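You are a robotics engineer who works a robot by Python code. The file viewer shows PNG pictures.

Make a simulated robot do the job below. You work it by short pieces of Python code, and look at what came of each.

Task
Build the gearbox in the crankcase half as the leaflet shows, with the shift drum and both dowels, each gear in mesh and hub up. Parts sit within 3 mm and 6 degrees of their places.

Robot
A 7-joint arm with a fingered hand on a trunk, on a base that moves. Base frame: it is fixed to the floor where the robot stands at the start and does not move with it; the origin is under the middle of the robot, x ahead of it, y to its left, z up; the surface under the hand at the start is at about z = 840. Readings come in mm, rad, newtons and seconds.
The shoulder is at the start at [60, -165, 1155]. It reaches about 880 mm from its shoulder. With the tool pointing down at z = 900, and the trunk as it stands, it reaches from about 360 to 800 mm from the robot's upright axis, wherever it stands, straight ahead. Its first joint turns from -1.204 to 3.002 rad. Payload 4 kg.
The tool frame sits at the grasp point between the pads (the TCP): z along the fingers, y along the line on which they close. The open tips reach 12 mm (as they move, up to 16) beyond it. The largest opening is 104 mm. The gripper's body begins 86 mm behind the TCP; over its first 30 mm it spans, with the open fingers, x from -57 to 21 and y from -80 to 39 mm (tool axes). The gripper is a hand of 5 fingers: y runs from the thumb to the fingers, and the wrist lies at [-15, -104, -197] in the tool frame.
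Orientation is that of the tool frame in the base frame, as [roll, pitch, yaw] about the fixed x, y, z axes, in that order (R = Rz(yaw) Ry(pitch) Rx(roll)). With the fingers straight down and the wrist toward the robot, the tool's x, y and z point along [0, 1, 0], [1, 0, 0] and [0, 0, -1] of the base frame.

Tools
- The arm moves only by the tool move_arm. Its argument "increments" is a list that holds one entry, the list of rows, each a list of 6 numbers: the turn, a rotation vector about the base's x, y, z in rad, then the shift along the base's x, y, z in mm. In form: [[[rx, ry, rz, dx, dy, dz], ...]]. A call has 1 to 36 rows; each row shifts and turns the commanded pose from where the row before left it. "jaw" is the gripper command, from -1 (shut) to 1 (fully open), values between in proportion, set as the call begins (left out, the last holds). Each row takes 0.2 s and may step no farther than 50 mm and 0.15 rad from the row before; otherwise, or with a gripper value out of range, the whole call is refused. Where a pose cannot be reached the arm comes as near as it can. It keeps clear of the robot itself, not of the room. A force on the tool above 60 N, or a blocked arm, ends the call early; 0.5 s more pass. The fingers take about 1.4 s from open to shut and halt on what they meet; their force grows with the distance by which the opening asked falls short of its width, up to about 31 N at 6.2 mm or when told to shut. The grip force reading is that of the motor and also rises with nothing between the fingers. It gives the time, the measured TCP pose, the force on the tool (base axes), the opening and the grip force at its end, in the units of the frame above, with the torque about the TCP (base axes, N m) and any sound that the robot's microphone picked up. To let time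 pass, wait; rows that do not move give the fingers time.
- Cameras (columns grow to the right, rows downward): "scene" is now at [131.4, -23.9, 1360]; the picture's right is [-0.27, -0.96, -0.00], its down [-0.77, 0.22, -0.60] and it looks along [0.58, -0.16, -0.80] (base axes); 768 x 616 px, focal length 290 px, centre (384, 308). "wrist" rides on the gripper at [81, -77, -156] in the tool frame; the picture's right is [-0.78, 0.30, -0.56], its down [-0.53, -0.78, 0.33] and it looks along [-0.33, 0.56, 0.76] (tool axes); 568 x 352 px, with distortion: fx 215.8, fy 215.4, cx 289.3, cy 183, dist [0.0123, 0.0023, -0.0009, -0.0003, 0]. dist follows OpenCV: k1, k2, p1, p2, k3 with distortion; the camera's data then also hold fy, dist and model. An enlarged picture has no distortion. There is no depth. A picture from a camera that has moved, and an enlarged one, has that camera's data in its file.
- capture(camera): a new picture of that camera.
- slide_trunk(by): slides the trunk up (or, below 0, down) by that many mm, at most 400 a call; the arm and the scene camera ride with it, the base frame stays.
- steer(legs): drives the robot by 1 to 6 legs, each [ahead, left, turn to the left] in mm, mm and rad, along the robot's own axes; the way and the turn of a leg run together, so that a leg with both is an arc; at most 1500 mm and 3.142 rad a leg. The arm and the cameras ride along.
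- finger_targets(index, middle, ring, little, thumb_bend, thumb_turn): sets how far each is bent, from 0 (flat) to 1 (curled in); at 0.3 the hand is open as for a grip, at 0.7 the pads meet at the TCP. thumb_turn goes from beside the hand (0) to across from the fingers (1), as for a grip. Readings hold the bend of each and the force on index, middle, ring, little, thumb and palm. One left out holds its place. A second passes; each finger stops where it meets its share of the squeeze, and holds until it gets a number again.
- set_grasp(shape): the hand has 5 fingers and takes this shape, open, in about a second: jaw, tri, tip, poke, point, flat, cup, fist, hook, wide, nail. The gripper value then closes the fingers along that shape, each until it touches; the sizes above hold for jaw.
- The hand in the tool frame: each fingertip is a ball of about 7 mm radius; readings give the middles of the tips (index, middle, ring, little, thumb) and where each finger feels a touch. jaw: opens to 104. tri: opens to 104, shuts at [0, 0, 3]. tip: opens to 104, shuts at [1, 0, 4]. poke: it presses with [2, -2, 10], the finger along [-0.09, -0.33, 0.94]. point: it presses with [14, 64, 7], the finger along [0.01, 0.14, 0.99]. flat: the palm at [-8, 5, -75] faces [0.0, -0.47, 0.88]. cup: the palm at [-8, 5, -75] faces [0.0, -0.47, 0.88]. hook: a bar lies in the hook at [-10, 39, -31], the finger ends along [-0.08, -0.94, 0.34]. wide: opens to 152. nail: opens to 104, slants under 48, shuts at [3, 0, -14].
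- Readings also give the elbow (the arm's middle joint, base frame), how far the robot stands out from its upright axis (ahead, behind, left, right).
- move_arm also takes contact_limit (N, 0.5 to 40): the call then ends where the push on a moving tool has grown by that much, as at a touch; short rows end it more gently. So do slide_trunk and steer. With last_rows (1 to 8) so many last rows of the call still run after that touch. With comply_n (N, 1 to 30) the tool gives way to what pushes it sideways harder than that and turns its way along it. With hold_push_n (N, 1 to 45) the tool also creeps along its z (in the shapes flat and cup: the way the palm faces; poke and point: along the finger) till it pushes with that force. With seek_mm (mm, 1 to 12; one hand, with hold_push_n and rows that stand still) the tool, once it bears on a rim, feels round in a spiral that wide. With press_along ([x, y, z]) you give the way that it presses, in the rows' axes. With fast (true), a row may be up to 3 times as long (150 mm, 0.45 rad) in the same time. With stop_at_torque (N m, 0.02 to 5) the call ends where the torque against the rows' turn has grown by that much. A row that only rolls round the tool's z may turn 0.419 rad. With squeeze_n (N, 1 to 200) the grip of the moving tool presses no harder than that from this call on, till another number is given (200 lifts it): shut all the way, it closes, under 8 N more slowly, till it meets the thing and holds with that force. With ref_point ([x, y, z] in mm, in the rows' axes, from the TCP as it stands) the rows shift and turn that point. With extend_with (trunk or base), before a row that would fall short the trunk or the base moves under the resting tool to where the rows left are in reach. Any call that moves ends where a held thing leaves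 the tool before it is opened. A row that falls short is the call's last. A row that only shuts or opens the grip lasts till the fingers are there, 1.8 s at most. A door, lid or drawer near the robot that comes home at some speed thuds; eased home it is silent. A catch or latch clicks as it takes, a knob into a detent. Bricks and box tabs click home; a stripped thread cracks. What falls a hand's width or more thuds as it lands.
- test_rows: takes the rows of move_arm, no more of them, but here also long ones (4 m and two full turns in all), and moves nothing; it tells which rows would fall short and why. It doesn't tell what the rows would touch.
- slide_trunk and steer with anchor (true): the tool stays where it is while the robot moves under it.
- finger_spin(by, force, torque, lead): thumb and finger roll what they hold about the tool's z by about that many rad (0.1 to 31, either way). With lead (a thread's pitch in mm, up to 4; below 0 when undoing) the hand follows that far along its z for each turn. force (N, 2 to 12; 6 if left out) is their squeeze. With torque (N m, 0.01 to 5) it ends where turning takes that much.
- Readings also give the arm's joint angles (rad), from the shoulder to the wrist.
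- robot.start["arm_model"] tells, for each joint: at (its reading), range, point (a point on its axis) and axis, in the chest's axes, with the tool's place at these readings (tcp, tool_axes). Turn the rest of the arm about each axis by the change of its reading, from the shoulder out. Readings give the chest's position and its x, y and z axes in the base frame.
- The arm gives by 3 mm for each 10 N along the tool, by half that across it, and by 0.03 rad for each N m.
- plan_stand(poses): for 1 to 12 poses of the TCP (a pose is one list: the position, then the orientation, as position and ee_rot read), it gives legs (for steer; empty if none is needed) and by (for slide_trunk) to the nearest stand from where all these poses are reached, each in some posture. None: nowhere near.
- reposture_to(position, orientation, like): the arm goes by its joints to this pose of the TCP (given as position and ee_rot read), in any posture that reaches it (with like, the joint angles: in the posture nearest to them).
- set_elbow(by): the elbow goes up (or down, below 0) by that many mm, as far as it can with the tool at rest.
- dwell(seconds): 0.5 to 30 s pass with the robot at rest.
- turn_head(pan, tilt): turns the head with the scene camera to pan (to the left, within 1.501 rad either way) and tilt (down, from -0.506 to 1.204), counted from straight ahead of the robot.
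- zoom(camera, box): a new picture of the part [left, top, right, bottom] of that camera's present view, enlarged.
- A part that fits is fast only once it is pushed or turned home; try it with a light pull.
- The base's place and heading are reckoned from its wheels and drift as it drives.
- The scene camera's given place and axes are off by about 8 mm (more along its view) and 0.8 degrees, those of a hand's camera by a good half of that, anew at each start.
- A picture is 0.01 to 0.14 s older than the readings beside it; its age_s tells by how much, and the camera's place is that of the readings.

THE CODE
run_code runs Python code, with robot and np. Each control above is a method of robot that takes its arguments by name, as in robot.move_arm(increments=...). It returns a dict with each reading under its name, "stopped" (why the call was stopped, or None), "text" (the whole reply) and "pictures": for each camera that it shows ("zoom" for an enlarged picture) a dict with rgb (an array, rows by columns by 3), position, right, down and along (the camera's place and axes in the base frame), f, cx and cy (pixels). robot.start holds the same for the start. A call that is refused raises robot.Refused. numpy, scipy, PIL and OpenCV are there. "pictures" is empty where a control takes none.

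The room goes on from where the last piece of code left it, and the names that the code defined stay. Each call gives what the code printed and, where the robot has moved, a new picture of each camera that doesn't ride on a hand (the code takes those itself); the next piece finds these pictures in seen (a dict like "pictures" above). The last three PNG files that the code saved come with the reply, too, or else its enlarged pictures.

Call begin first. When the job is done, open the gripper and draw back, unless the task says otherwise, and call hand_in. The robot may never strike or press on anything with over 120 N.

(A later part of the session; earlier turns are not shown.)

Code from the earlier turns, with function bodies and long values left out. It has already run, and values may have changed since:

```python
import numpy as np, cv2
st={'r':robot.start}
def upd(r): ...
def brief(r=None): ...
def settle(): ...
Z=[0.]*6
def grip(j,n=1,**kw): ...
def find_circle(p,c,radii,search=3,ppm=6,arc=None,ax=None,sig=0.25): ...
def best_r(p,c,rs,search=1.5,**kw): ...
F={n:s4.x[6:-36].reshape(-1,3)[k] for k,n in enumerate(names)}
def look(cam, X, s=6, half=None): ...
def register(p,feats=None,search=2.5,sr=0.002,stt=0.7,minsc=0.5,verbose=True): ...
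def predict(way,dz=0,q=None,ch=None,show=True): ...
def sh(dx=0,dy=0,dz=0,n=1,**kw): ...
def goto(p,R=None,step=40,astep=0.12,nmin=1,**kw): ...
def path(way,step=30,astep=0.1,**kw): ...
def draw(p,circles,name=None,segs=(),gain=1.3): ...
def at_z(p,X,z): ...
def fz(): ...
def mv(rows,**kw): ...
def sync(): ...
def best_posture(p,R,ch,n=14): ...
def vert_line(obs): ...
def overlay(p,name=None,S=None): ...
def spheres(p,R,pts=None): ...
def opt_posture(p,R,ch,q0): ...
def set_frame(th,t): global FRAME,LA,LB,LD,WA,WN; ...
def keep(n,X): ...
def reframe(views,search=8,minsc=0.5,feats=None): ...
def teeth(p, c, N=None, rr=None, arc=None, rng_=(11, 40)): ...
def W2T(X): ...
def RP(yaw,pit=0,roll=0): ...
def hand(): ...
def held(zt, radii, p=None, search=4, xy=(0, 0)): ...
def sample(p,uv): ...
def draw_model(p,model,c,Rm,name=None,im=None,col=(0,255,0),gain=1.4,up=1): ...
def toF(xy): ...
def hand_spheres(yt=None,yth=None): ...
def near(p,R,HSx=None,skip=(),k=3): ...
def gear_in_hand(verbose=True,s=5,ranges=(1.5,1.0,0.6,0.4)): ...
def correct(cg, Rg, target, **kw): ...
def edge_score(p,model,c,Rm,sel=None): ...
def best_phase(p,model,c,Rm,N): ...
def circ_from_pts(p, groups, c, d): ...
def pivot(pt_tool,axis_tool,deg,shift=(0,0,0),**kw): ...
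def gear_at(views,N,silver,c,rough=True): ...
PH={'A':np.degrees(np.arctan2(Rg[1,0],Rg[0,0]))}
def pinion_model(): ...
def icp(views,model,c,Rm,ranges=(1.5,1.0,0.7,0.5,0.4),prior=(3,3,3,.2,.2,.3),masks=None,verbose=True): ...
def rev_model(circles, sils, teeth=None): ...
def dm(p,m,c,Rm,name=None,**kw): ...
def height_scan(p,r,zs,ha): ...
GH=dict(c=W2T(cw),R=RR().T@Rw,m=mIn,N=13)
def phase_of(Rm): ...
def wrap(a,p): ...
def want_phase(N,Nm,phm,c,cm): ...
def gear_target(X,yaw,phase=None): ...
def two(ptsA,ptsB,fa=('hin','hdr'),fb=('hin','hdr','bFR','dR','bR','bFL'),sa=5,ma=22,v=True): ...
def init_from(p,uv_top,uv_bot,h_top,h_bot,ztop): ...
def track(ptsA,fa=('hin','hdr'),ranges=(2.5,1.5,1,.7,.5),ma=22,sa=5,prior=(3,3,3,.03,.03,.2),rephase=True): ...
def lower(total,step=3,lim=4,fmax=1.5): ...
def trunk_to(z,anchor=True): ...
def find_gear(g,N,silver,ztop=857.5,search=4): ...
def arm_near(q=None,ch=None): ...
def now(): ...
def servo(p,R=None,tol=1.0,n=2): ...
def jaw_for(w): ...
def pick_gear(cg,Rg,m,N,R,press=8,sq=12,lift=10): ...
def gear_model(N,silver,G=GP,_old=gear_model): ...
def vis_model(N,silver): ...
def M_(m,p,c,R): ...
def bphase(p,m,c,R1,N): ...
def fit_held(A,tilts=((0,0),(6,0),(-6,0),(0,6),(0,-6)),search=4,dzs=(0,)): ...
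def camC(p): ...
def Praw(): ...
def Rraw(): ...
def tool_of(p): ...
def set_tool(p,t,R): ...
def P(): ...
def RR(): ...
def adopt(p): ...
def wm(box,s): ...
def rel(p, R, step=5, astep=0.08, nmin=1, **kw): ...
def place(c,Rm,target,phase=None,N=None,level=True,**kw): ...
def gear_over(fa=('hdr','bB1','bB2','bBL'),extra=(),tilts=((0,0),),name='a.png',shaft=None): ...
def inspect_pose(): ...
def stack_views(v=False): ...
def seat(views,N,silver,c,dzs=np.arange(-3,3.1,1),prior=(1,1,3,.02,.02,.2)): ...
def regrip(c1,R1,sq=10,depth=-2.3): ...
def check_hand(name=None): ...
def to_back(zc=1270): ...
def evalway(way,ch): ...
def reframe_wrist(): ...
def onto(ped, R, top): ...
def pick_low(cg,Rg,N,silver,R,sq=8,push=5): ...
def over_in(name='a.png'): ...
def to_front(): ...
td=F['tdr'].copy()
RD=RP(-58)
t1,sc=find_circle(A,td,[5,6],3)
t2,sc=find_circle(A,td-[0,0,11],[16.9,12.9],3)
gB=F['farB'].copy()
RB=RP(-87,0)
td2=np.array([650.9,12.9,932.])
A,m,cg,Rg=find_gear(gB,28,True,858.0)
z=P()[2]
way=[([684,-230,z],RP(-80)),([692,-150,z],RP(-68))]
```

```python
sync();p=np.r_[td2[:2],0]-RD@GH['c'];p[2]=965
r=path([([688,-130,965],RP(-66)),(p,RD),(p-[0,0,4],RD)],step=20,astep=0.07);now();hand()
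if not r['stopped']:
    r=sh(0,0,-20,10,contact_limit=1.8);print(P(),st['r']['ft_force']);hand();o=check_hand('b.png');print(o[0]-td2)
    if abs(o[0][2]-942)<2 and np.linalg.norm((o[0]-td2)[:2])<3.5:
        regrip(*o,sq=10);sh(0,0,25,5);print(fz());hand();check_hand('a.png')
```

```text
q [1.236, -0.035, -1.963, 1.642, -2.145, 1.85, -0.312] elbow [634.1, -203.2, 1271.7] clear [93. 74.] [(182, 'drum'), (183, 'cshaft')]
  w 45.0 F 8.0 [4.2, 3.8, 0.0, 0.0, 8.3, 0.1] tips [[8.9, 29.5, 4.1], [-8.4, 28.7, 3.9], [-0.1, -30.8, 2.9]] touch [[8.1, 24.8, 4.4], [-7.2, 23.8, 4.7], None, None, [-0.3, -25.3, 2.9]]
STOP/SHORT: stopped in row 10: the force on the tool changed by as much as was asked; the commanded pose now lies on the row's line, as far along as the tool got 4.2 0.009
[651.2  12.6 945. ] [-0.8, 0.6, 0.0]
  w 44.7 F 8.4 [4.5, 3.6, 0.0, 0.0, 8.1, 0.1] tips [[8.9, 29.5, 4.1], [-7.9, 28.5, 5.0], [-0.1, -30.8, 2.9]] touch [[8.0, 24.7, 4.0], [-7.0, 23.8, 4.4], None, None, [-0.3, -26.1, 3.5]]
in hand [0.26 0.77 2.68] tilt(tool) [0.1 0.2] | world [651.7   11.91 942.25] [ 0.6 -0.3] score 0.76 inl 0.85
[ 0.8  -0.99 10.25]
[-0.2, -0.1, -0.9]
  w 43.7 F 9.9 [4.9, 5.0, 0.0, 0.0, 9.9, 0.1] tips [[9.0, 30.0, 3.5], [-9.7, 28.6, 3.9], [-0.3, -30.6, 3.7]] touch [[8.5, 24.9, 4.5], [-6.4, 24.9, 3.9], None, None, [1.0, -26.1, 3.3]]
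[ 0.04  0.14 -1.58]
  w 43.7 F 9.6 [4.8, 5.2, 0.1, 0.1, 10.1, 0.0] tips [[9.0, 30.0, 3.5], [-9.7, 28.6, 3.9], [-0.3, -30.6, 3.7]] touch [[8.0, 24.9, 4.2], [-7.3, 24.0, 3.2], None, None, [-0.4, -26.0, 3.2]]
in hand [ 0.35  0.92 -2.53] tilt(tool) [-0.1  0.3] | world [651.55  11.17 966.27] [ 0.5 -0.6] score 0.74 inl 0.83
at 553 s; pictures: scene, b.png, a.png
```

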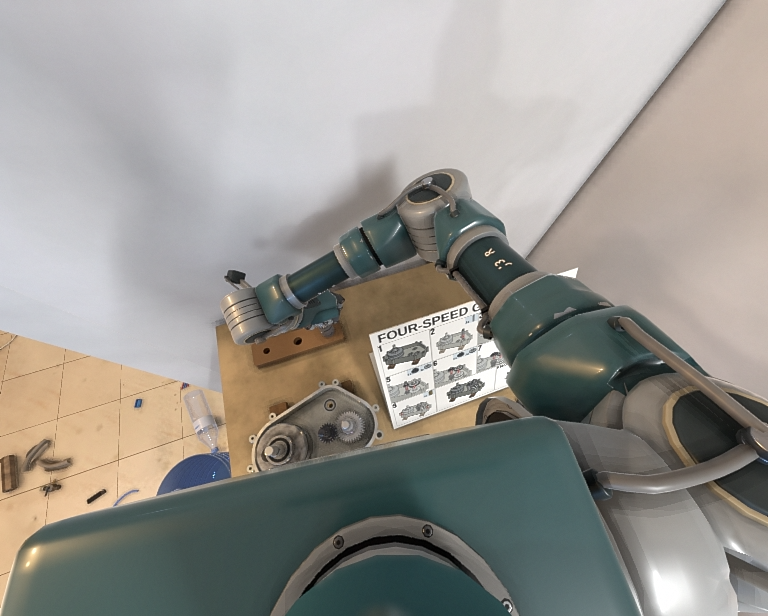

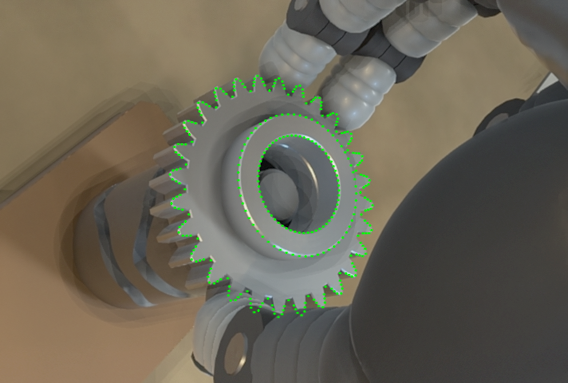

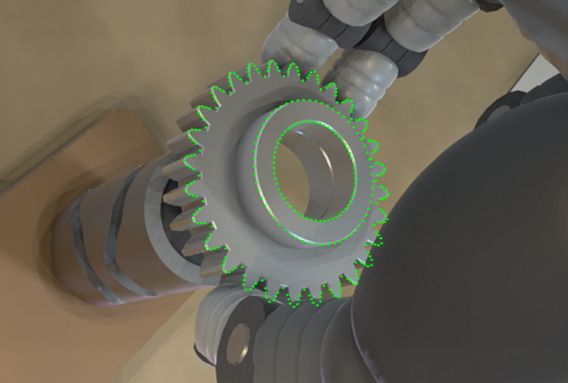

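```python
sync();path([([652,13,1070],RP(-50)),([665,15,1075],RP(-35))],step=18,astep=0.07);now()
to_back()
goto([440,0,1075],RP(5),step=15,astep=0.08);mv([Z]);reframe_wrist();check_hand()
def mate(N,zf,name='b.png'):
    A=look('wrist',[F['hin']+[0,0,zf],F['hdr'],F['hin']+[0,0,112],F['bB1'],F['bB2']],6,25);Ar=register(A,('hdr','bB1','bB2'),minsc=0.55,verbose=False)
    m,cd,Rd=seat([Ar],N,False,F['hin']+[0,0,zf],dzs=[0],prior=(1,1,.3,.01,.01,.2));dm(Ar,m,cd,Rd,name,gain=1.8);return cd,Rd
cd,Rd=mate(21,45.9);print(cd-F['hin'],PH['dk2'])
so_=F['sout'].copy();wp=want_phase(28,21,phase_of(Rd),F['hout'],cd)
pr=gear_target([so_[0],so_[1],935.3],0,wp);print(round(phase_of(pr[1])-90,1),near(*pr,hand_spheres(34,-35),k=4))
p,R=gear_target([so_[0],so_[1],1035],0,wp);predict([(p,R),pr])
rel(p,R,step=12);mv([Z]);Ar,c1,R1=gear_over(extra=[F['bB2']]);print(c1-so_,wrap(phase_of(R1)-wp,360/28))
```

```text
q [1.627, 0.01, -1.965, 1.95, -2.018, 1.74, -0.548] elbow [654.6, -220.8, 1393.9] clear [116.  79.] [(263, 'in'), (266, 'cshaft')]
None [8.2, -67.6, -0.002] [ 418.8   15.2 1076.5]
trunk None [13.9, -69.9, 1266.5] [ 419.2   13.5 1075.7]
q [1.82, 0.07, -1.745, 2.009, -1.794, 1.857, -0.642] elbow [403.4, -236.7, 1347.2] clear [ 93. 323.] [(227, 'cshaft'), (234, 'in')]
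frame [ 1.05  1.3  -3.24] n 7 res [0.2 0.2 0.3 0.4 0.4 0.3 0.3]
in hand [ 0.56  0.85 -2.26] tilt(tool) [0.3 0.1] | world [ 441.76    0.56 1077.39] [0.2 0.2] score 0.74 inl 0.8
  fit c [408.97  30.42 936.22] tilt deg [-0.  -0.2] phase 12.1 inl 175 / 288
[-0.28 -0.18 46.82] 11.917811097465098
-0.4 [(10.3, 15, 'out'), (11.1, 15, 'outtip'), (13.0, 8, 'rim'), (17.9, 8, 'bFR')]
  to [ 414.51  -12.24 1032.73] err 0.0 q [ 1.8   0.3  -1.9   2.26 -2.17  1.5  -1.08] elbow [ 395. -317. 1337.] min clear leaf,wall [ 72. 303.]
  to [414.51 -12.24 933.03] err 0.0 q [ 1.61  0.24 -2.09  2.17 -2.44  1.45 -0.98] elbow [ 406. -298. 1271.] min clear leaf,wall [ 39. 321.]
in hand [ 0.51  0.9  -2.17] tilt(tool) [0.1 0.1] | world [ 415.41  -11.35 1034.12] [-0.2 -0.2] score 0.74 inl 0.76
[ 0.05  0.34 52.94] -0.172036589498461
at 566 s; pictures: scene, b.png, a.png
```

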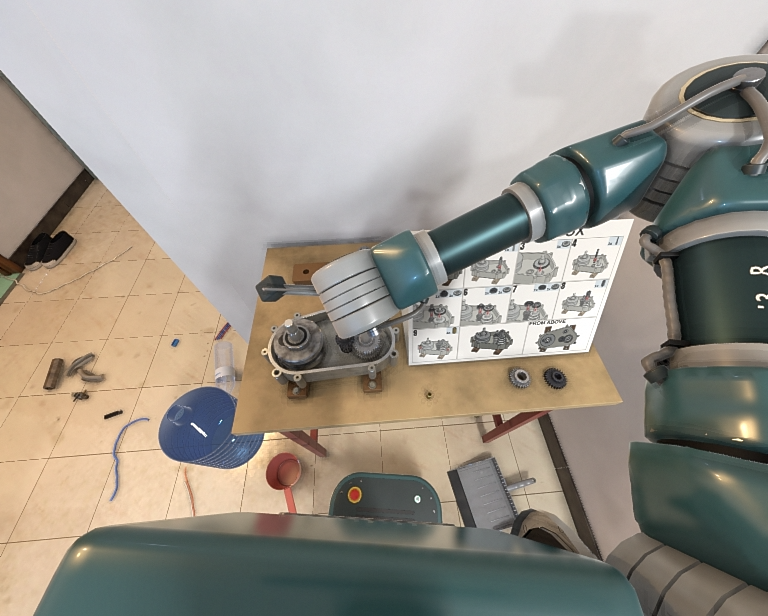

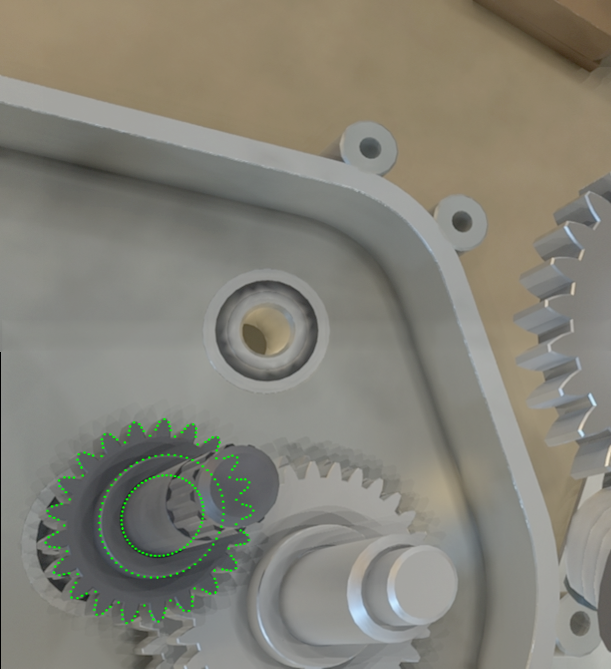

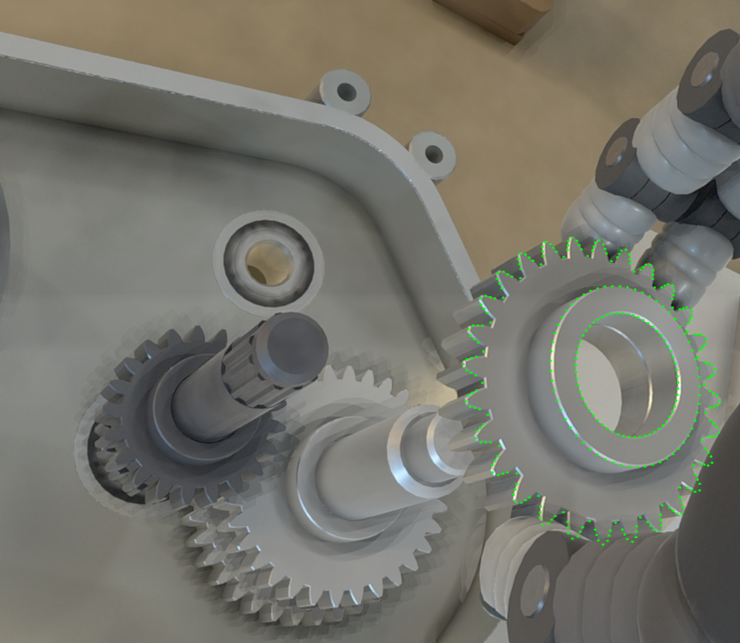

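```python
place(c1,R1,[so_[0]-0.3,so_[1],998],wp,28,step=8);mv([Z]);Ar,c1,R1=gear_over(extra=[F['bB2']]);print(c1-so_,wrap(phase_of(R1)-wp,360/28))
d=np.r_[(so_-[0.3,0,0]-c1)[:2],0]
if np.linalg.norm(d)<2:
    sh(*(0.7*d));stopped=lower(c1[2]-982,8,3)
    if not stopped: stopped=lower(12,4,4)
    if not stopped: stopped=lower(20,10,4)
hand();Ar,c1,R1=gear_over(extra=[F['bB2']]);print(c1-so_)
m,cd,Rd=seat([Ar],21,False,F['hin']+[0,0,45.9],dzs=[0],prior=(1,1,.3,.01,.01,.2));wp=want_phase(28,21,phase_of(Rd),c1,cd);print(np.linalg.norm((c1-cd)[:2]),wrap(phase_of(R1)-wp,360/28))
dm(Ar,m,cd,Rd,'a.png',im=dm(Ar,GH['m'],c1,R1,gain=1.7,up=1.2),up=1.2);
```

```text
in hand [ 0.9   0.87 -2.13] tilt(tool) [0.2 0. ] | world [414.93 -11.02 997.58] [-0.2 -0. ] score 0.75 inl 0.78
[-0.42  0.67 16.4 ] -1.0954664708101802
   [414.2 -11.8 988. ] [-0.41  0.07 -0.89]
   [413.1 -11.3 980.2] [ 0.33 -0.08 -1.27]
   [413.1 -11.1 977.5] [ 0.15 -0.22 -1.64]
   [413.6 -11.2 972.8] [-0.38  0.07 -1.5 ]
   [413.5 -11.1 968.2] [-0.26  0.   -1.37]
   [413.4 -12.5 958. ] [ 0.09  0.38 -1.36]
   [413.2 -12.4 949.7] [-0.42 -0.19 -1.05]
  w 43.4 F 9.9 [5.0, 4.8, 0.0, 0.0, 10.1, 0.0] tips [[9.3, 28.9, 4.6], [-9.2, 29.2, 4.2], [0.8, -30.4, 2.7]] touch [[6.8, 24.8, 3.5], [-7.1, 24.6, 3.9], None, None, [-0.6, -26.3, 3.0]]
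in hand [ 0.57  0.37 -2.46] tilt(tool) [-0.2 -0.2] | world [415.03 -11.58 952.08] [-0.4 -0.4] score 0.62 inl 0.58
[ -0.32   0.12 -29.1 ]
  fit c [409.06  30.47 935.22] tilt deg [ 0.1 -0.5] phase 12.15 inl 158 / 287
42.46960141451794 -0.5291846137225349
at 580 s; pictures: scene, a.png
```

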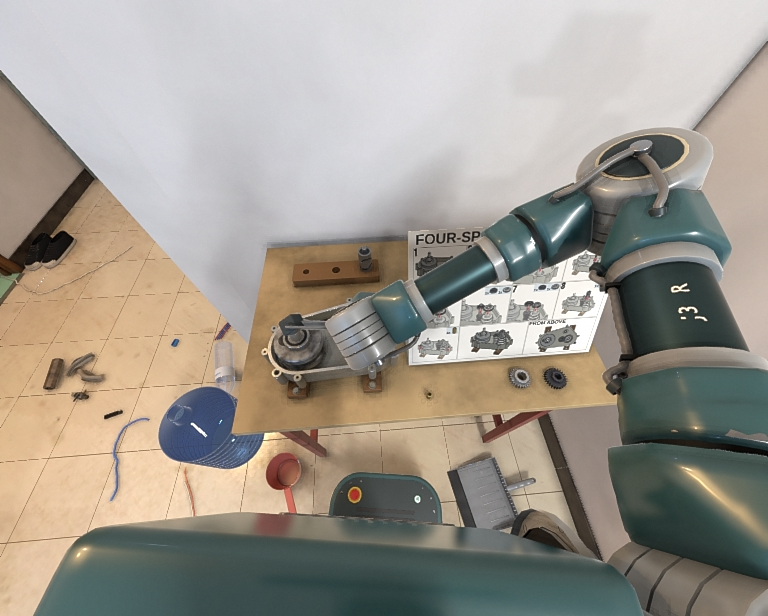

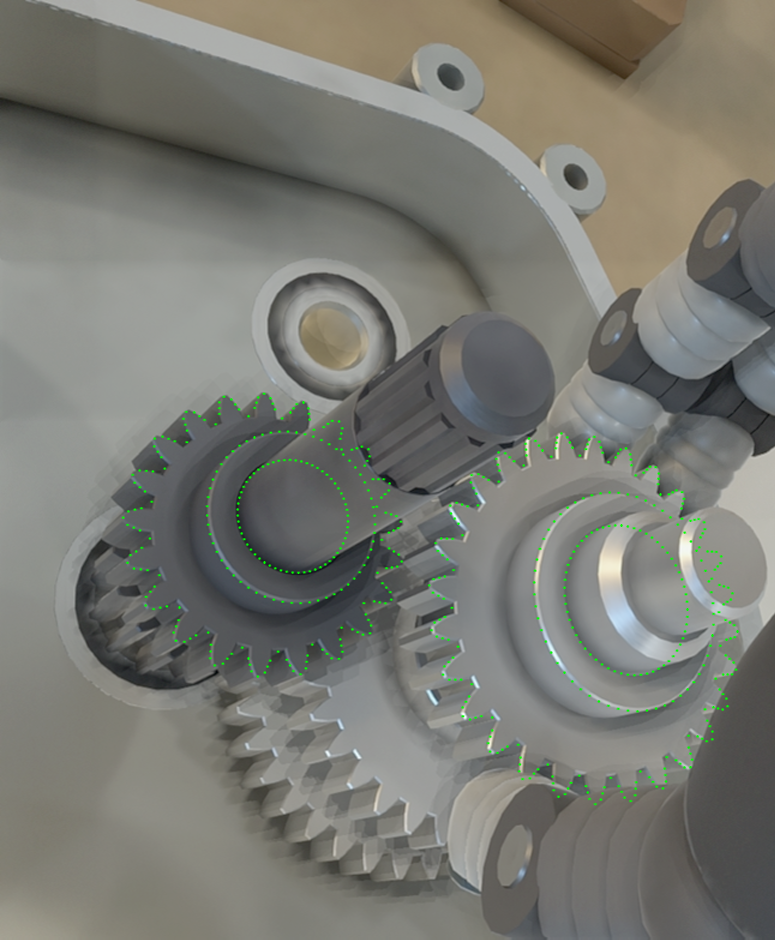

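```python
mv([[0,0,float(np.radians(0.5)),0,0,0]]);print(lower(20,5,3,0.5));hand()
Ar,c1,R1=gear_over(extra=[F['bB2']]);print(c1-F['hout'])
```

```text
[413.8 -12.6 944.9] [-0.13 -0.13 -1.47]
   [413.1 -10.9 939.1] [ 0.14 -0.23 -1.64]
   [413.  -11.3 933.8] [-0.61  0.6  -0.86]
STOP/SHORT: stopped in row 3: the force on the tool changed by as much as was asked; the commanded pose now lies on the row's line, as far along as the tool got 5.4 0.003
   [414.1 -11.5 934. ] [-0.65 -0.05  0.35]
True
  w 43.2 F 10.2 [5.1, 4.7, 0.0, 0.1, 10.7, 0.0] tips [[9.3, 28.9, 4.6], [-8.8, 28.8, 3.7], [-0.2, -31.1, 3.2]] touch [[7.0, 25.9, 4.4], [-6.7, 25.5, 4.0], None, None, [0.5, -26.6, 2.9]]
in hand [ 0.58  0.8  -2.48] tilt(tool) [0.3 0.2] | world [415.28 -11.47 935.83] [0.2 0.1] score 0.61 inl 0.56
[ 0.36  0.41 46.43]
at 587 s; pictures: scene, a.png
```

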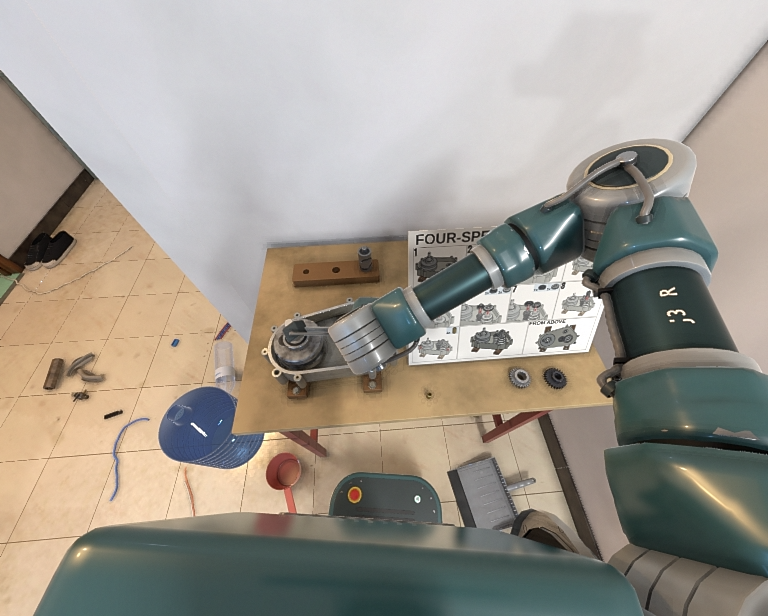

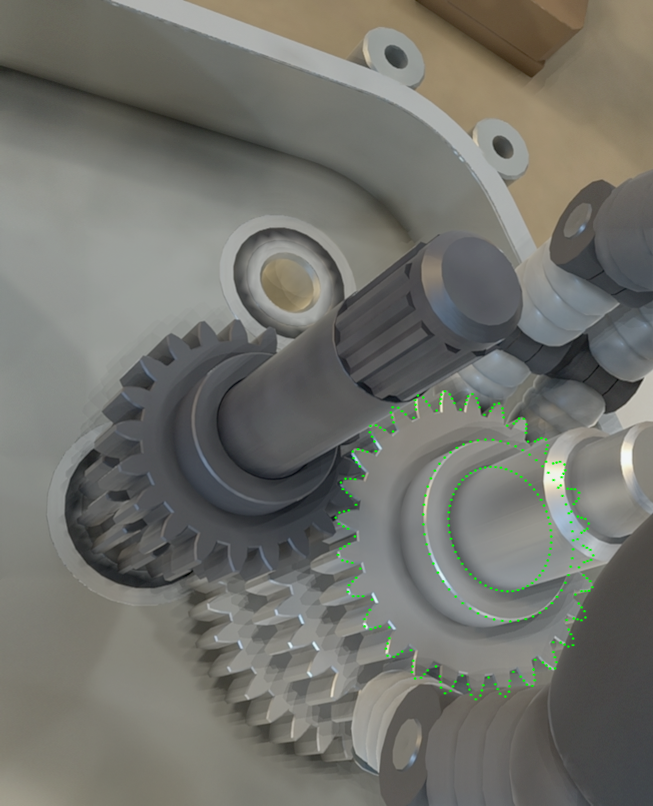

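```python
import inspect as _ins
grip(jaw_for(57)); sh(0,0,30,6,contact_limit=4); sh(0,0,85,6); sync(); inspect_pose(); Ar,Br=stack_views(); print(seat([Ar,Br],28,True,F['hout']+[0,0,46]))
```

```text
  fit c [415.46 -11.91 935.26] tilt deg [-0.2  0.1] phase 8.75 inl 451 / 688
(<function vis_model.<locals>.m at 0x7fa6a635b740>, array([415.46, -11.91, 935.26]), array([[ 0.99, -0.15, -0.  ],
       [ 0.15,  0.99,  0.  ],
       [ 0.  , -0.  ,  1.  ]]))
at 593 s; pictures: scene, 1135_zoom.png, 1136_zoom.png, 1138_zoom.png
```

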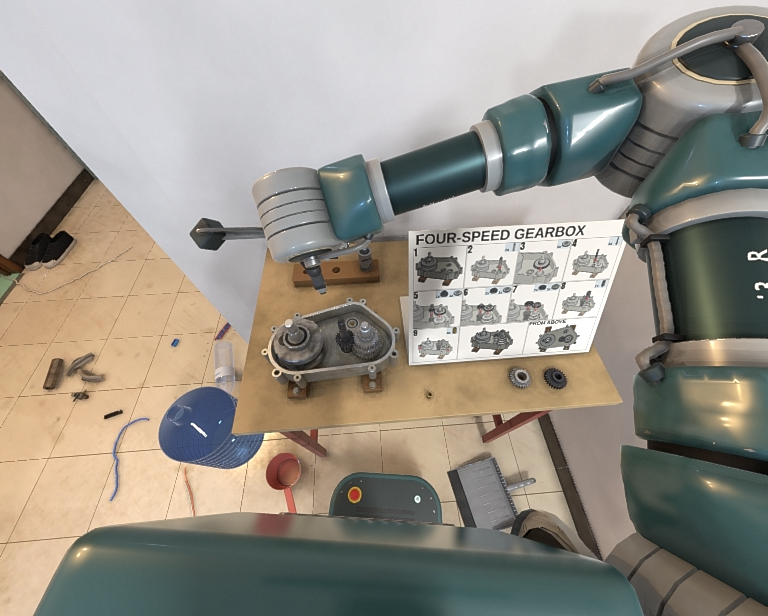

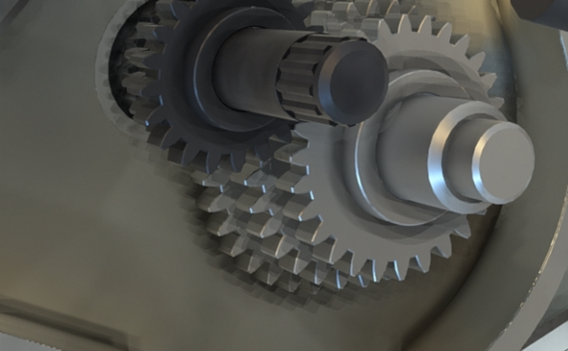

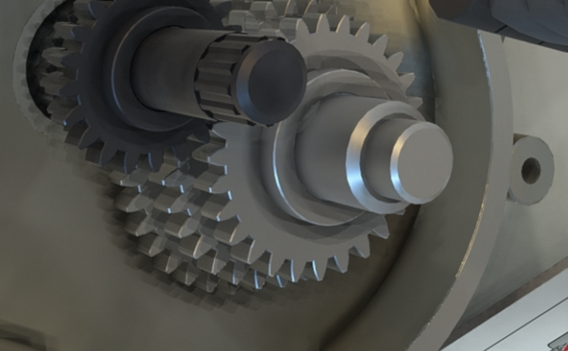

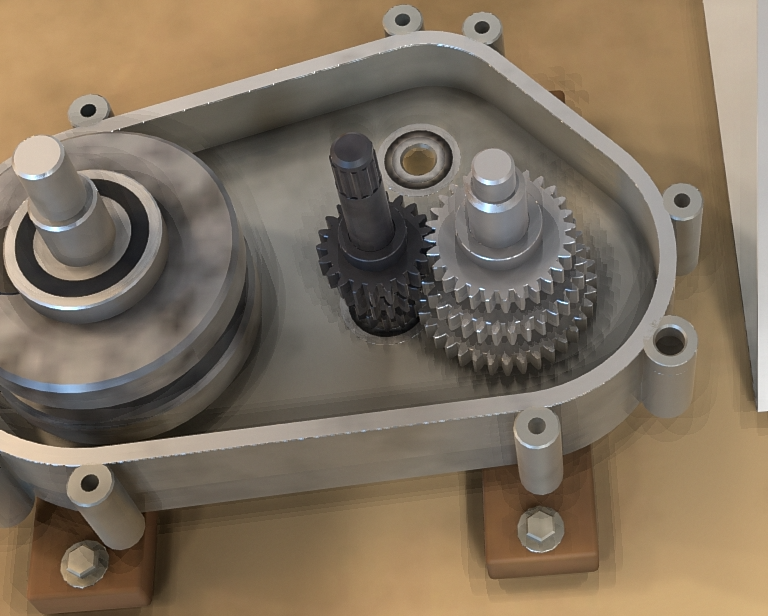

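```python
brief();now();print(st['r']['robot x, y, heading'],st['r']['chest position'])
```

```text
stopped: None | time=593.2 position=[455.9, 61.5, 1085.3] ee_rot=[3.14, 0.002, 1.747] ft_force=[-0.1, 0.1, 0.2] ft_torque=[-0.05, -0.02, -0.02] grip_width=57.5 gripper_force=0.1 finger forces=[0.0, 0.0, 0.0, 0.0, 0.0, 0.0]
q [1.857, 0.185, -1.782, 2.016, -2.04, 1.388, -1.393] elbow [396.4, -279.1, 1357.9] clear [115. 273.] [(234, 'in'), (238, 'cshaft')]
[8.0, -67.6, -0.002] [14.7, -71.8, 1268.7]
at 593 s; pictures: none, as the robot has not moved
```

```python
x,y,h=st['r']['robot x, y, heading']
r=upd(robot.steer(legs=[[-112-x,-66-y,-h]]));sync();print(r['stopped'],r['robot x, y, heading'],P())
upd(robot.turn_head(pan=-0.1,tilt=0.85));sync()
goto([435,0,1085],RP(0));settle();reframe_wrist();now()
way=[([370,-100,1060],RP(-25)),([340,-250,980],RP(-40)),([F['dk3'][0]-8,F['dk3'][1],900],RP(-40)),([F['dk3'][0],F['dk3'][1],853],RP(-40))]
predict(way)
for p,R in way: print(near(p,R,hand_spheres(36,-37)))
```

```text
None [-109.6, -65.2, 0.005] [ 336.    64.3 1084.5]
frame [ 1.15  0.85 -1.52] n 7 res [0.1 0.2 0.1 0.3 0.2 0.2 0.1]
q [1.834, 0.326, -1.827, 1.827, -2.037, 1.321, -1.531] elbow [270.9, -322.2, 1351.8] clear [ 83. 300.] [(243, 'in'), (259, 'cshaft')]
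  to [ 370 -100 1060] err 0.0 q [ 1.84  0.5  -1.89  2.13 -2.04  1.6  -1.05] elbow [ 252. -378. 1344.] min clear leaf,wall [ 68. 313.]
  to [ 340 -250  980] err 0.0 q [ 1.75  0.88 -2.11  2.28 -2.3   1.56 -0.93] elbow [ 183. -483. 1299.] min clear leaf,wall [ 88. 389.]
  to [ 371.23 -427.65  900.  ] err 0.0 q [ 1.69  1.24 -2.28  1.98 -2.54  1.09 -1.27] elbow [  79. -550. 1271.] min clear leaf,wall [ 48. 430.]
  to [ 379.23 -427.65  853.  ] err 0.0 q [ 1.58  1.15 -2.3   1.87 -2.61  1.01 -1.15] elbow [ 107. -537. 1256.] min clear leaf,wall [ 18. 422.]
[(83.8, 0, 'leaf'), (108.7, 0, 'outtip'), (115.2, 0, 'out')]
[(90.6, 0, 'leaf'), (164.3, 8, 'dR'), (178.2, 8, 'rim')]
[(44.8, 0, 'leaf'), (247.6, 24, 'dR'), (256.5, 24, 'bR')]
[(14.6, 0, 'leaf'), (225.7, 24, 'dR'), (233.7, 24, 'bR')]
at 598 s; pictures: scene, 1146_zoom.png, 1147_zoom.png, 1148_zoom.png
```

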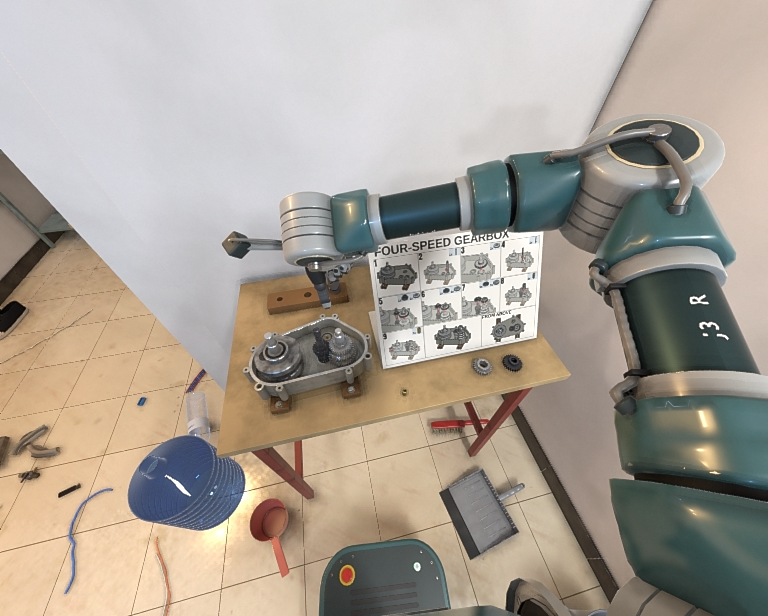

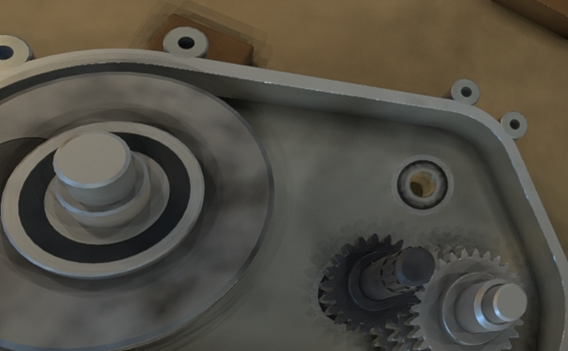

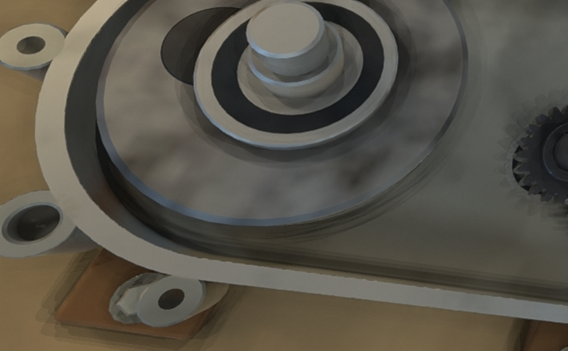

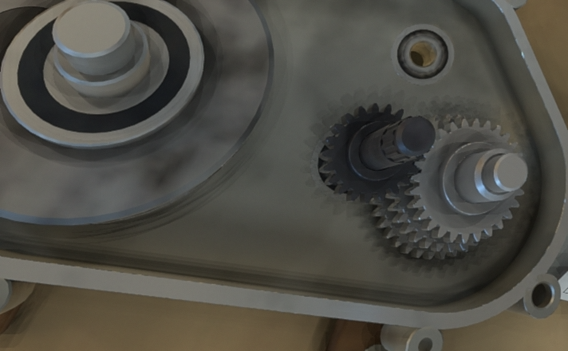

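```python
sync();R=RP(-40)
r=path([([370,-100,1060],RP(-25)),([340,-250,980],R),([F['sv4'][0]-5,F['sv4'][1],892],R)],jaw=jaw_for(60));settle();now()
A4,m4,c4,R4=find_gear(F['sv4'],24,True);dm(A4,m4,c4,R4,'b.png');print(c4)
sync();goto([F['dk3'][0]-5,F['dk3'][1],890],R,step=25);settle();now()
A,m,cg,Rg=find_gear(F['dk3'],25,False);dm(A,m,cg,Rg,'a.png');print(cg)
print(near(np.r_[cg[:2],853],R,hand_spheres(36.5,-37)))
```

```text
q [1.621, 1.065, -2.217, 2.068, -2.525, 1.265, -1.087] elbow [131.6, -522.6, 1259.1] clear [ 39. 424.] [(276, 'out'), (304, 'in')]
  fit c [ 374.74 -350.    849.44] tilt deg [ 0.1 -0.2] phase 5.19 inl 284 / 312
[ 374.74 -350.    849.44]
q [1.646, 1.236, -2.231, 1.977, -2.548, 1.108, -1.271] elbow [81.2, -548.4, 1257.0] clear [ 43. 429.] [(341, 'out'), (372, 'in')]
  fit c [ 379.04 -428.44  849.46] tilt deg [-0.  -0.2] phase 6.6 inl 278 / 320
[ 379.04 -428.44  849.46]
[(14.6, 0, 'leaf'), (226.5, 24, 'dR'), (234.5, 24, 'bR')]
at 604 s; pictures: scene, b.png, a.png
```

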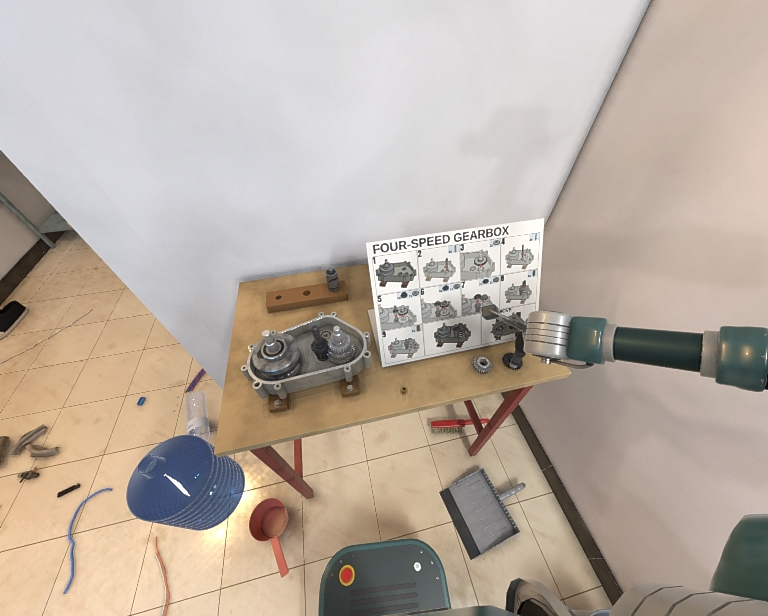

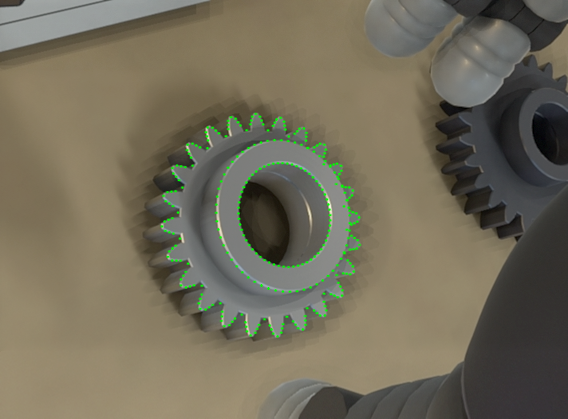

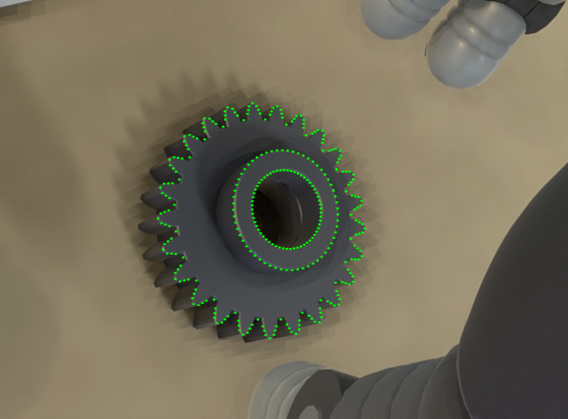

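```python
c1,R1=pick_low(cg,Rg,25,False,R,sq=8);now()
```

```text
w 46.7 F 0.1 [0.1, 0.1, 0.1, 0.0, 0.0, 0.0] tips [[9.5, 31.3, 4.0], [-9.1, 30.4, 4.5], [-0.7, -31.7, 2.8]] touch [None, None, None, None, None]
STOP/SHORT: None 4.8 0.01
pressed [ 379.2 -428.9  851.2] [-0.17, -0.41, 3.56]
  w 48.2 F 0.0 [0.5, 0.7, 0.1, 0.0, 3.3, 0.0] tips [[9.5, 31.3, 4.0], [-9.2, 31.1, 3.9], [-0.7, -31.7, 2.8]] touch [[13.1, 32.5, 11.6], [-13.0, 30.2, 11.9], None, None, [2.5, -35.9, 11.5]]
shut [ 378.8 -428.1  851.8] [-1.06, 0.47, 5.13]
  w 40.7 F 7.6 [5.0, 5.0, 0.0, 0.1, 10.2, 0.0] tips [[9.6, 26.2, 3.8], [-9.3, 24.9, 4.2], [0.2, -30.1, 3.5]] touch [[8.8, 23.0, 5.9], [-9.2, 21.6, 7.8], None, None, [1.1, -27.1, 4.5]]
in hand [-0.25 -0.16  1.99] tilt(tool) [-0.3  0.1] | world [ 378.08 -427.72  849.64] [-0.1 -0.3] score 0.77 inl 0.8
q [1.553, 1.182, -2.225, 1.899, -2.595, 1.049, -1.208] elbow [94.8, -541.3, 1239.5] clear [ 21. 425.] [(330, 'out'), (365, 'in')]
at 611 s; pictures: scene, a.png
```

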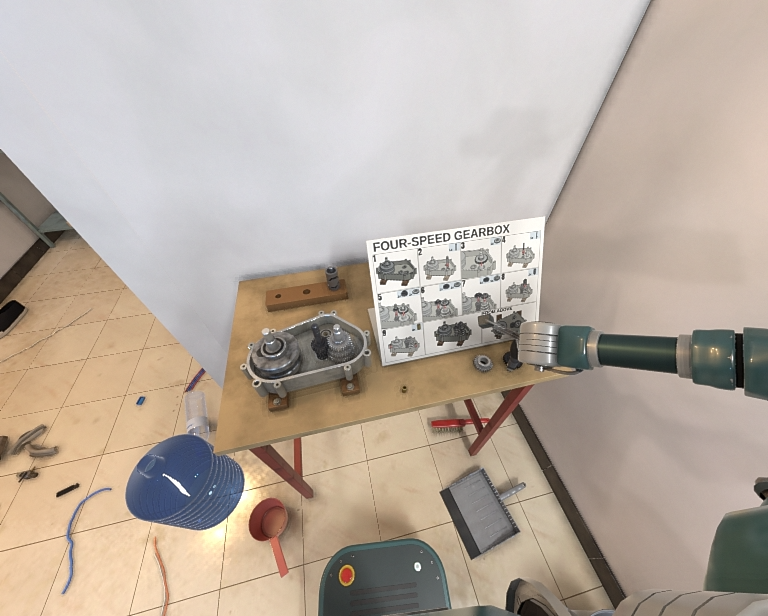

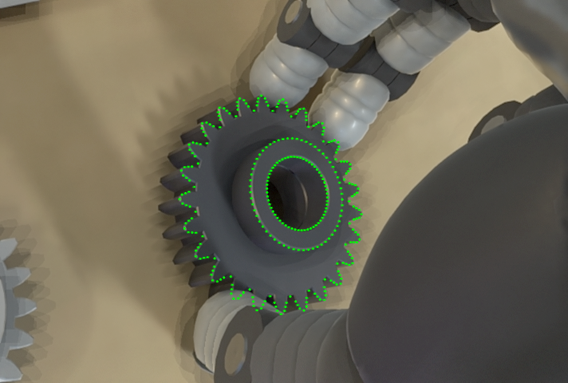

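```python
print(near(np.r_[c4[:2],865],R,hand_spheres(34,-34)))
o=onto(c4,R,857.6);now()
```

```text
[(15.7, 0, 'leaf'), (163.5, 24, 'dR'), (173.9, 24, 'rim')]
  w 40.5 F 8.3 [4.0, 3.4, 0.0, 0.1, 7.5, 0.0] tips [[9.6, 26.2, 3.8], [-8.6, 25.8, 4.0], [0.1, -28.8, 2.9]] touch [[8.7, 21.0, 4.2], [-8.2, 20.0, 4.0], None, None, [0.1, -24.2, 2.5]]
in hand [-0.27  0.14  2.42] tilt(tool) [-0.9  0.4] | world [ 377.97 -428.02  871.55] [-0.3 -0.8] score 0.76 inl 0.78
q [1.47, 1.061, -2.096, 2.014, -2.587, 1.269, -1.105] elbow [130.9, -523.6, 1237.8] clear [ 25. 418.] [(267, 'out'), (297, 'in')]
STOP/SHORT: stopped in row 6: the force on the tool changed by as much as was asked; the commanded pose now lies on the row's line, as far along as the tool got 5.9 0.003
[ 374.1 -351.2  870.3] [-0.3, -0.5, -0.5]
  w 40.4 F 7.7 [3.8, 3.9, 0.0, 0.1, 7.7, 0.0] tips [[9.3, 27.0, 4.3], [-8.6, 25.8, 4.0], [1.6, -29.3, 2.9]] touch [[8.0, 21.2, 4.2], [-6.7, 21.3, 5.1], None, None, [1.4, -24.5, 2.9]]
in hand [0.13 0.51 2.31] tilt(tool) [-0.2  0.3] | world [ 375.05 -351.43  868.  ] [ 0.1 -0.2] score 0.73 inl 0.75
q [1.457, 1.054, -2.096, 2.002, -2.592, 1.26, -1.1] elbow [135.0, -522.1, 1238.5] clear [ 22. 418.] [(266, 'out'), (296, 'in')]
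at 615 s; pictures: scene, b.png
```

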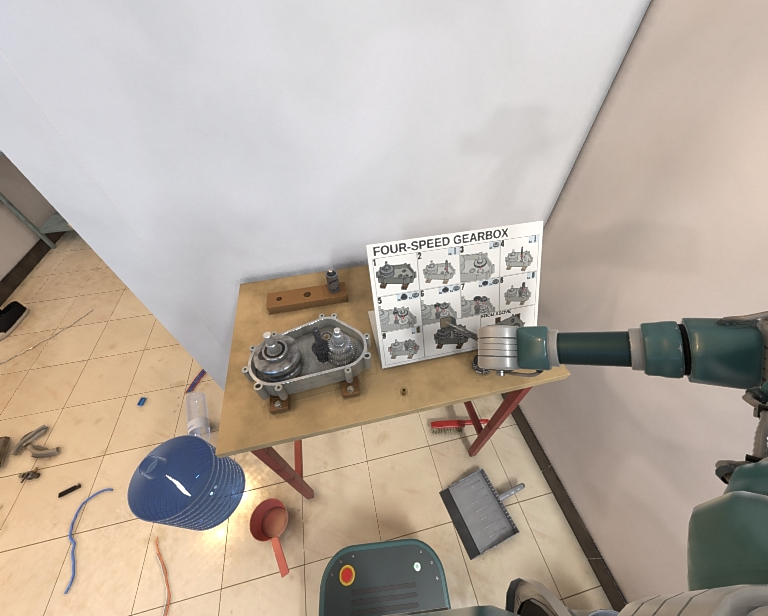

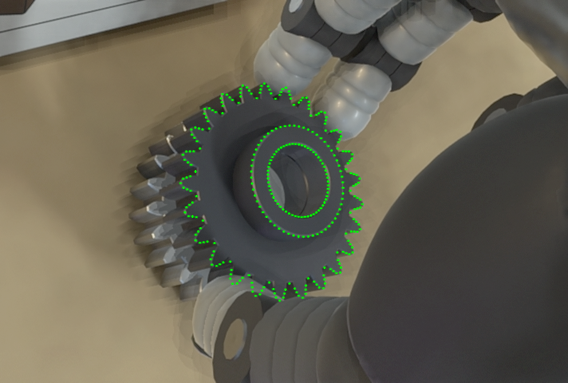

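```python
regrip(*o,sq=9);sync();sh(0,0,40,5);hand();c1,R1=check_hand('a.png');now()
si=F['sin'].copy();print(si)
pt,Rt=gear_target([si[0],si[1],1050],43)
way=[([340,-280,960],RP(-40)),([345,-130,1060],RP(-20)),([385,-10,1065],RP(20)),(pt,Rt)]
predict(way);print(near(pt-[0,0,96],Rt,hand_spheres(32,-33),k=5))
```

```text
[-0.6, 0.0, -0.4]
  w 40.7 F 8.7 [3.9, 3.8, 0.0, 0.1, 8.2, 0.1] tips [[8.5, 27.8, 4.3], [-9.4, 27.2, 4.2], [0.1, -27.7, 3.2]] touch [[6.8, 23.2, 3.9], [-8.0, 22.0, 4.5], None, None, [0.5, -22.7, 2.9]]
  w 40.5 F 9.3 [3.9, 4.0, 0.0, 0.0, 8.1, 0.1] tips [[8.5, 27.8, 4.3], [-9.4, 27.2, 4.2], [0.1, -27.7, 3.2]] touch [[6.7, 22.4, 3.8], [-8.2, 22.3, 3.9], None, None, [0.1, -22.8, 2.4]]
in hand [ 0.13  1.6  -2.33] tilt(tool) [ 0. -0.] | world [ 375.54 -350.91  906.28] [0.  0.1] score 0.78 inl 0.84
q [1.52, 1.098, -2.063, 2.065, -2.531, 1.311, -1.161] elbow [121.0, -526.7, 1248.2] clear [ 40. 418.] [(278, 'out'), (305, 'in')]
[408.74  32.56 999.95]
  to [ 340 -280  960] err 0.0 q [ 1.59  1.   -1.99  2.26 -2.41  1.56 -1.04] elbow [ 152. -511. 1261.] min clear leaf,wall [ 50. 423.]
  to [ 345 -130 1060] err 0.0 q [ 1.75  0.65 -1.79  2.27 -2.13  1.65 -1.16] elbow [ 232. -424. 1312.] min clear leaf,wall [ 90. 408.]
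  to [ 385  -10 1065] err 0.0 q [ 1.73  0.48 -1.76  2.03 -2.13  1.21 -1.79] elbow [ 259. -375. 1312.] min clear leaf,wall [ 92. 349.]
  to [ 407.65   31.38 1047.67] err 0.0 q [ 1.69  0.43 -1.77  1.84 -1.98  0.91 -2.29] elbow [ 268. -358. 1299.] min clear leaf,wall [102. 322.]
[(10.1, 15, 'in'), (15.0, 0, 'web'), (17.4, 8, 'out'), (18.8, 15, 'outtip'), (31.0, 8, 'rim')]
at 621 s; pictures: scene, a.png
```

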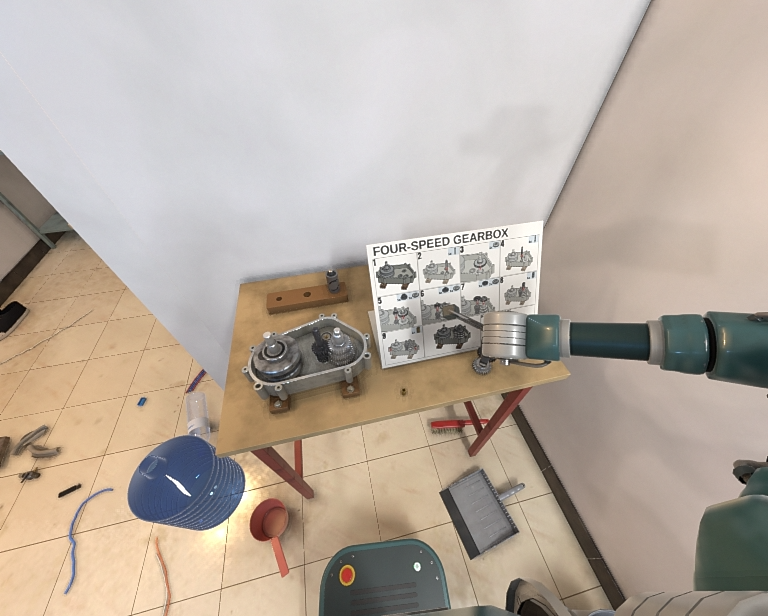

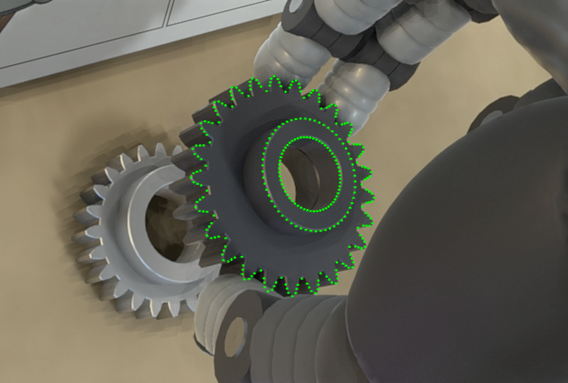

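```python
sync();r=path(way,step=25,astep=0.09);settle();hand();now()
Ar,c1,R1=over_in()
```

```text
w 39.8 F 9.2 [3.9, 3.9, 0.0, 0.0, 8.0, 0.0] tips [[9.0, 27.6, 4.6], [-9.4, 27.2, 4.2], [0.1, -27.7, 3.2]] touch [[7.8, 23.6, 3.7], [-7.6, 22.5, 3.5], None, None, [-0.7, -22.4, 2.0]]
q [1.688, 0.433, -1.773, 1.862, -2.007, 0.922, -2.26] elbow [266.4, -359.3, 1302.1] clear [115. 325.] [(215, 'in'), (237, 'out')]
in hand [ 0.37  1.45 -2.45] tilt(tool) [-0.2  0.3] | world [ 407.58   32.38 1051.98] [ 0.2 -0.2] score 0.78 inl 0.74
at 627 s; pictures: scene, a.png
```

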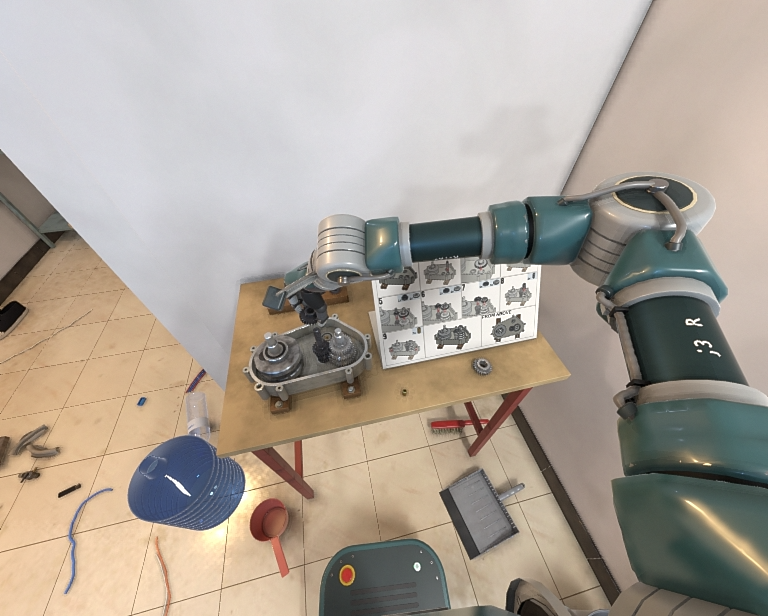

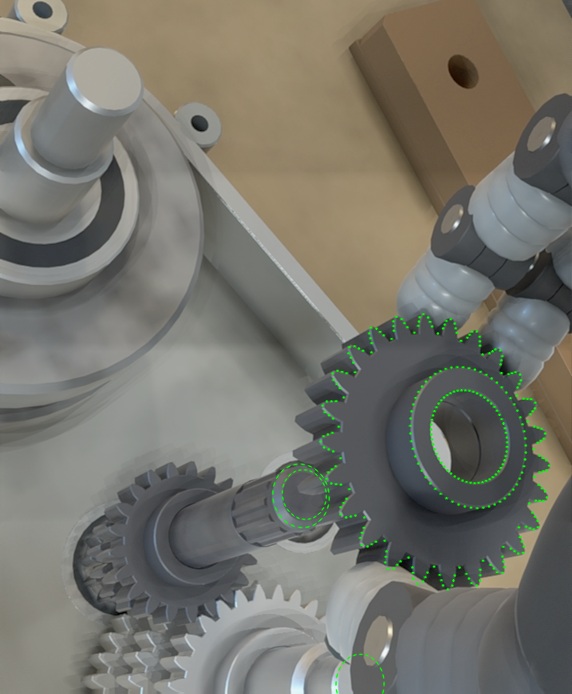

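```python
s_,sc=find_circle(Ar,si,[5.05],2);print(s_,sc,s_-si)
tg=(s_+si)/2 if np.linalg.norm(s_-si)<1.2 else si
place(c1,R1,[tg[0],tg[1],1016],step=6,contact_limit=3);settle();hand()
Ar,c1,R1=over_in()
```

```text
[408.61  32.09 999.95] 0.36939746141433716 [-0.13 -0.48  0.  ]
  w 39.8 F 9.5 [3.8, 3.8, 0.0, 0.1, 8.0, 0.0] tips [[9.0, 27.6, 4.6], [-9.4, 27.2, 4.2], [1.0, -28.1, 3.0]] touch [[8.2, 22.2, 4.2], [-8.1, 22.2, 4.6], None, None, [0.0, -23.2, 3.0]]
in hand [ 0.54  1.43 -2.35] tilt(tool) [-0.2  0.3] | world [ 410.21   33.54 1014.9 ] [ 0.3 -0.1] score 0.79 inl 0.77
at 629 s; pictures: scene, a.png
```

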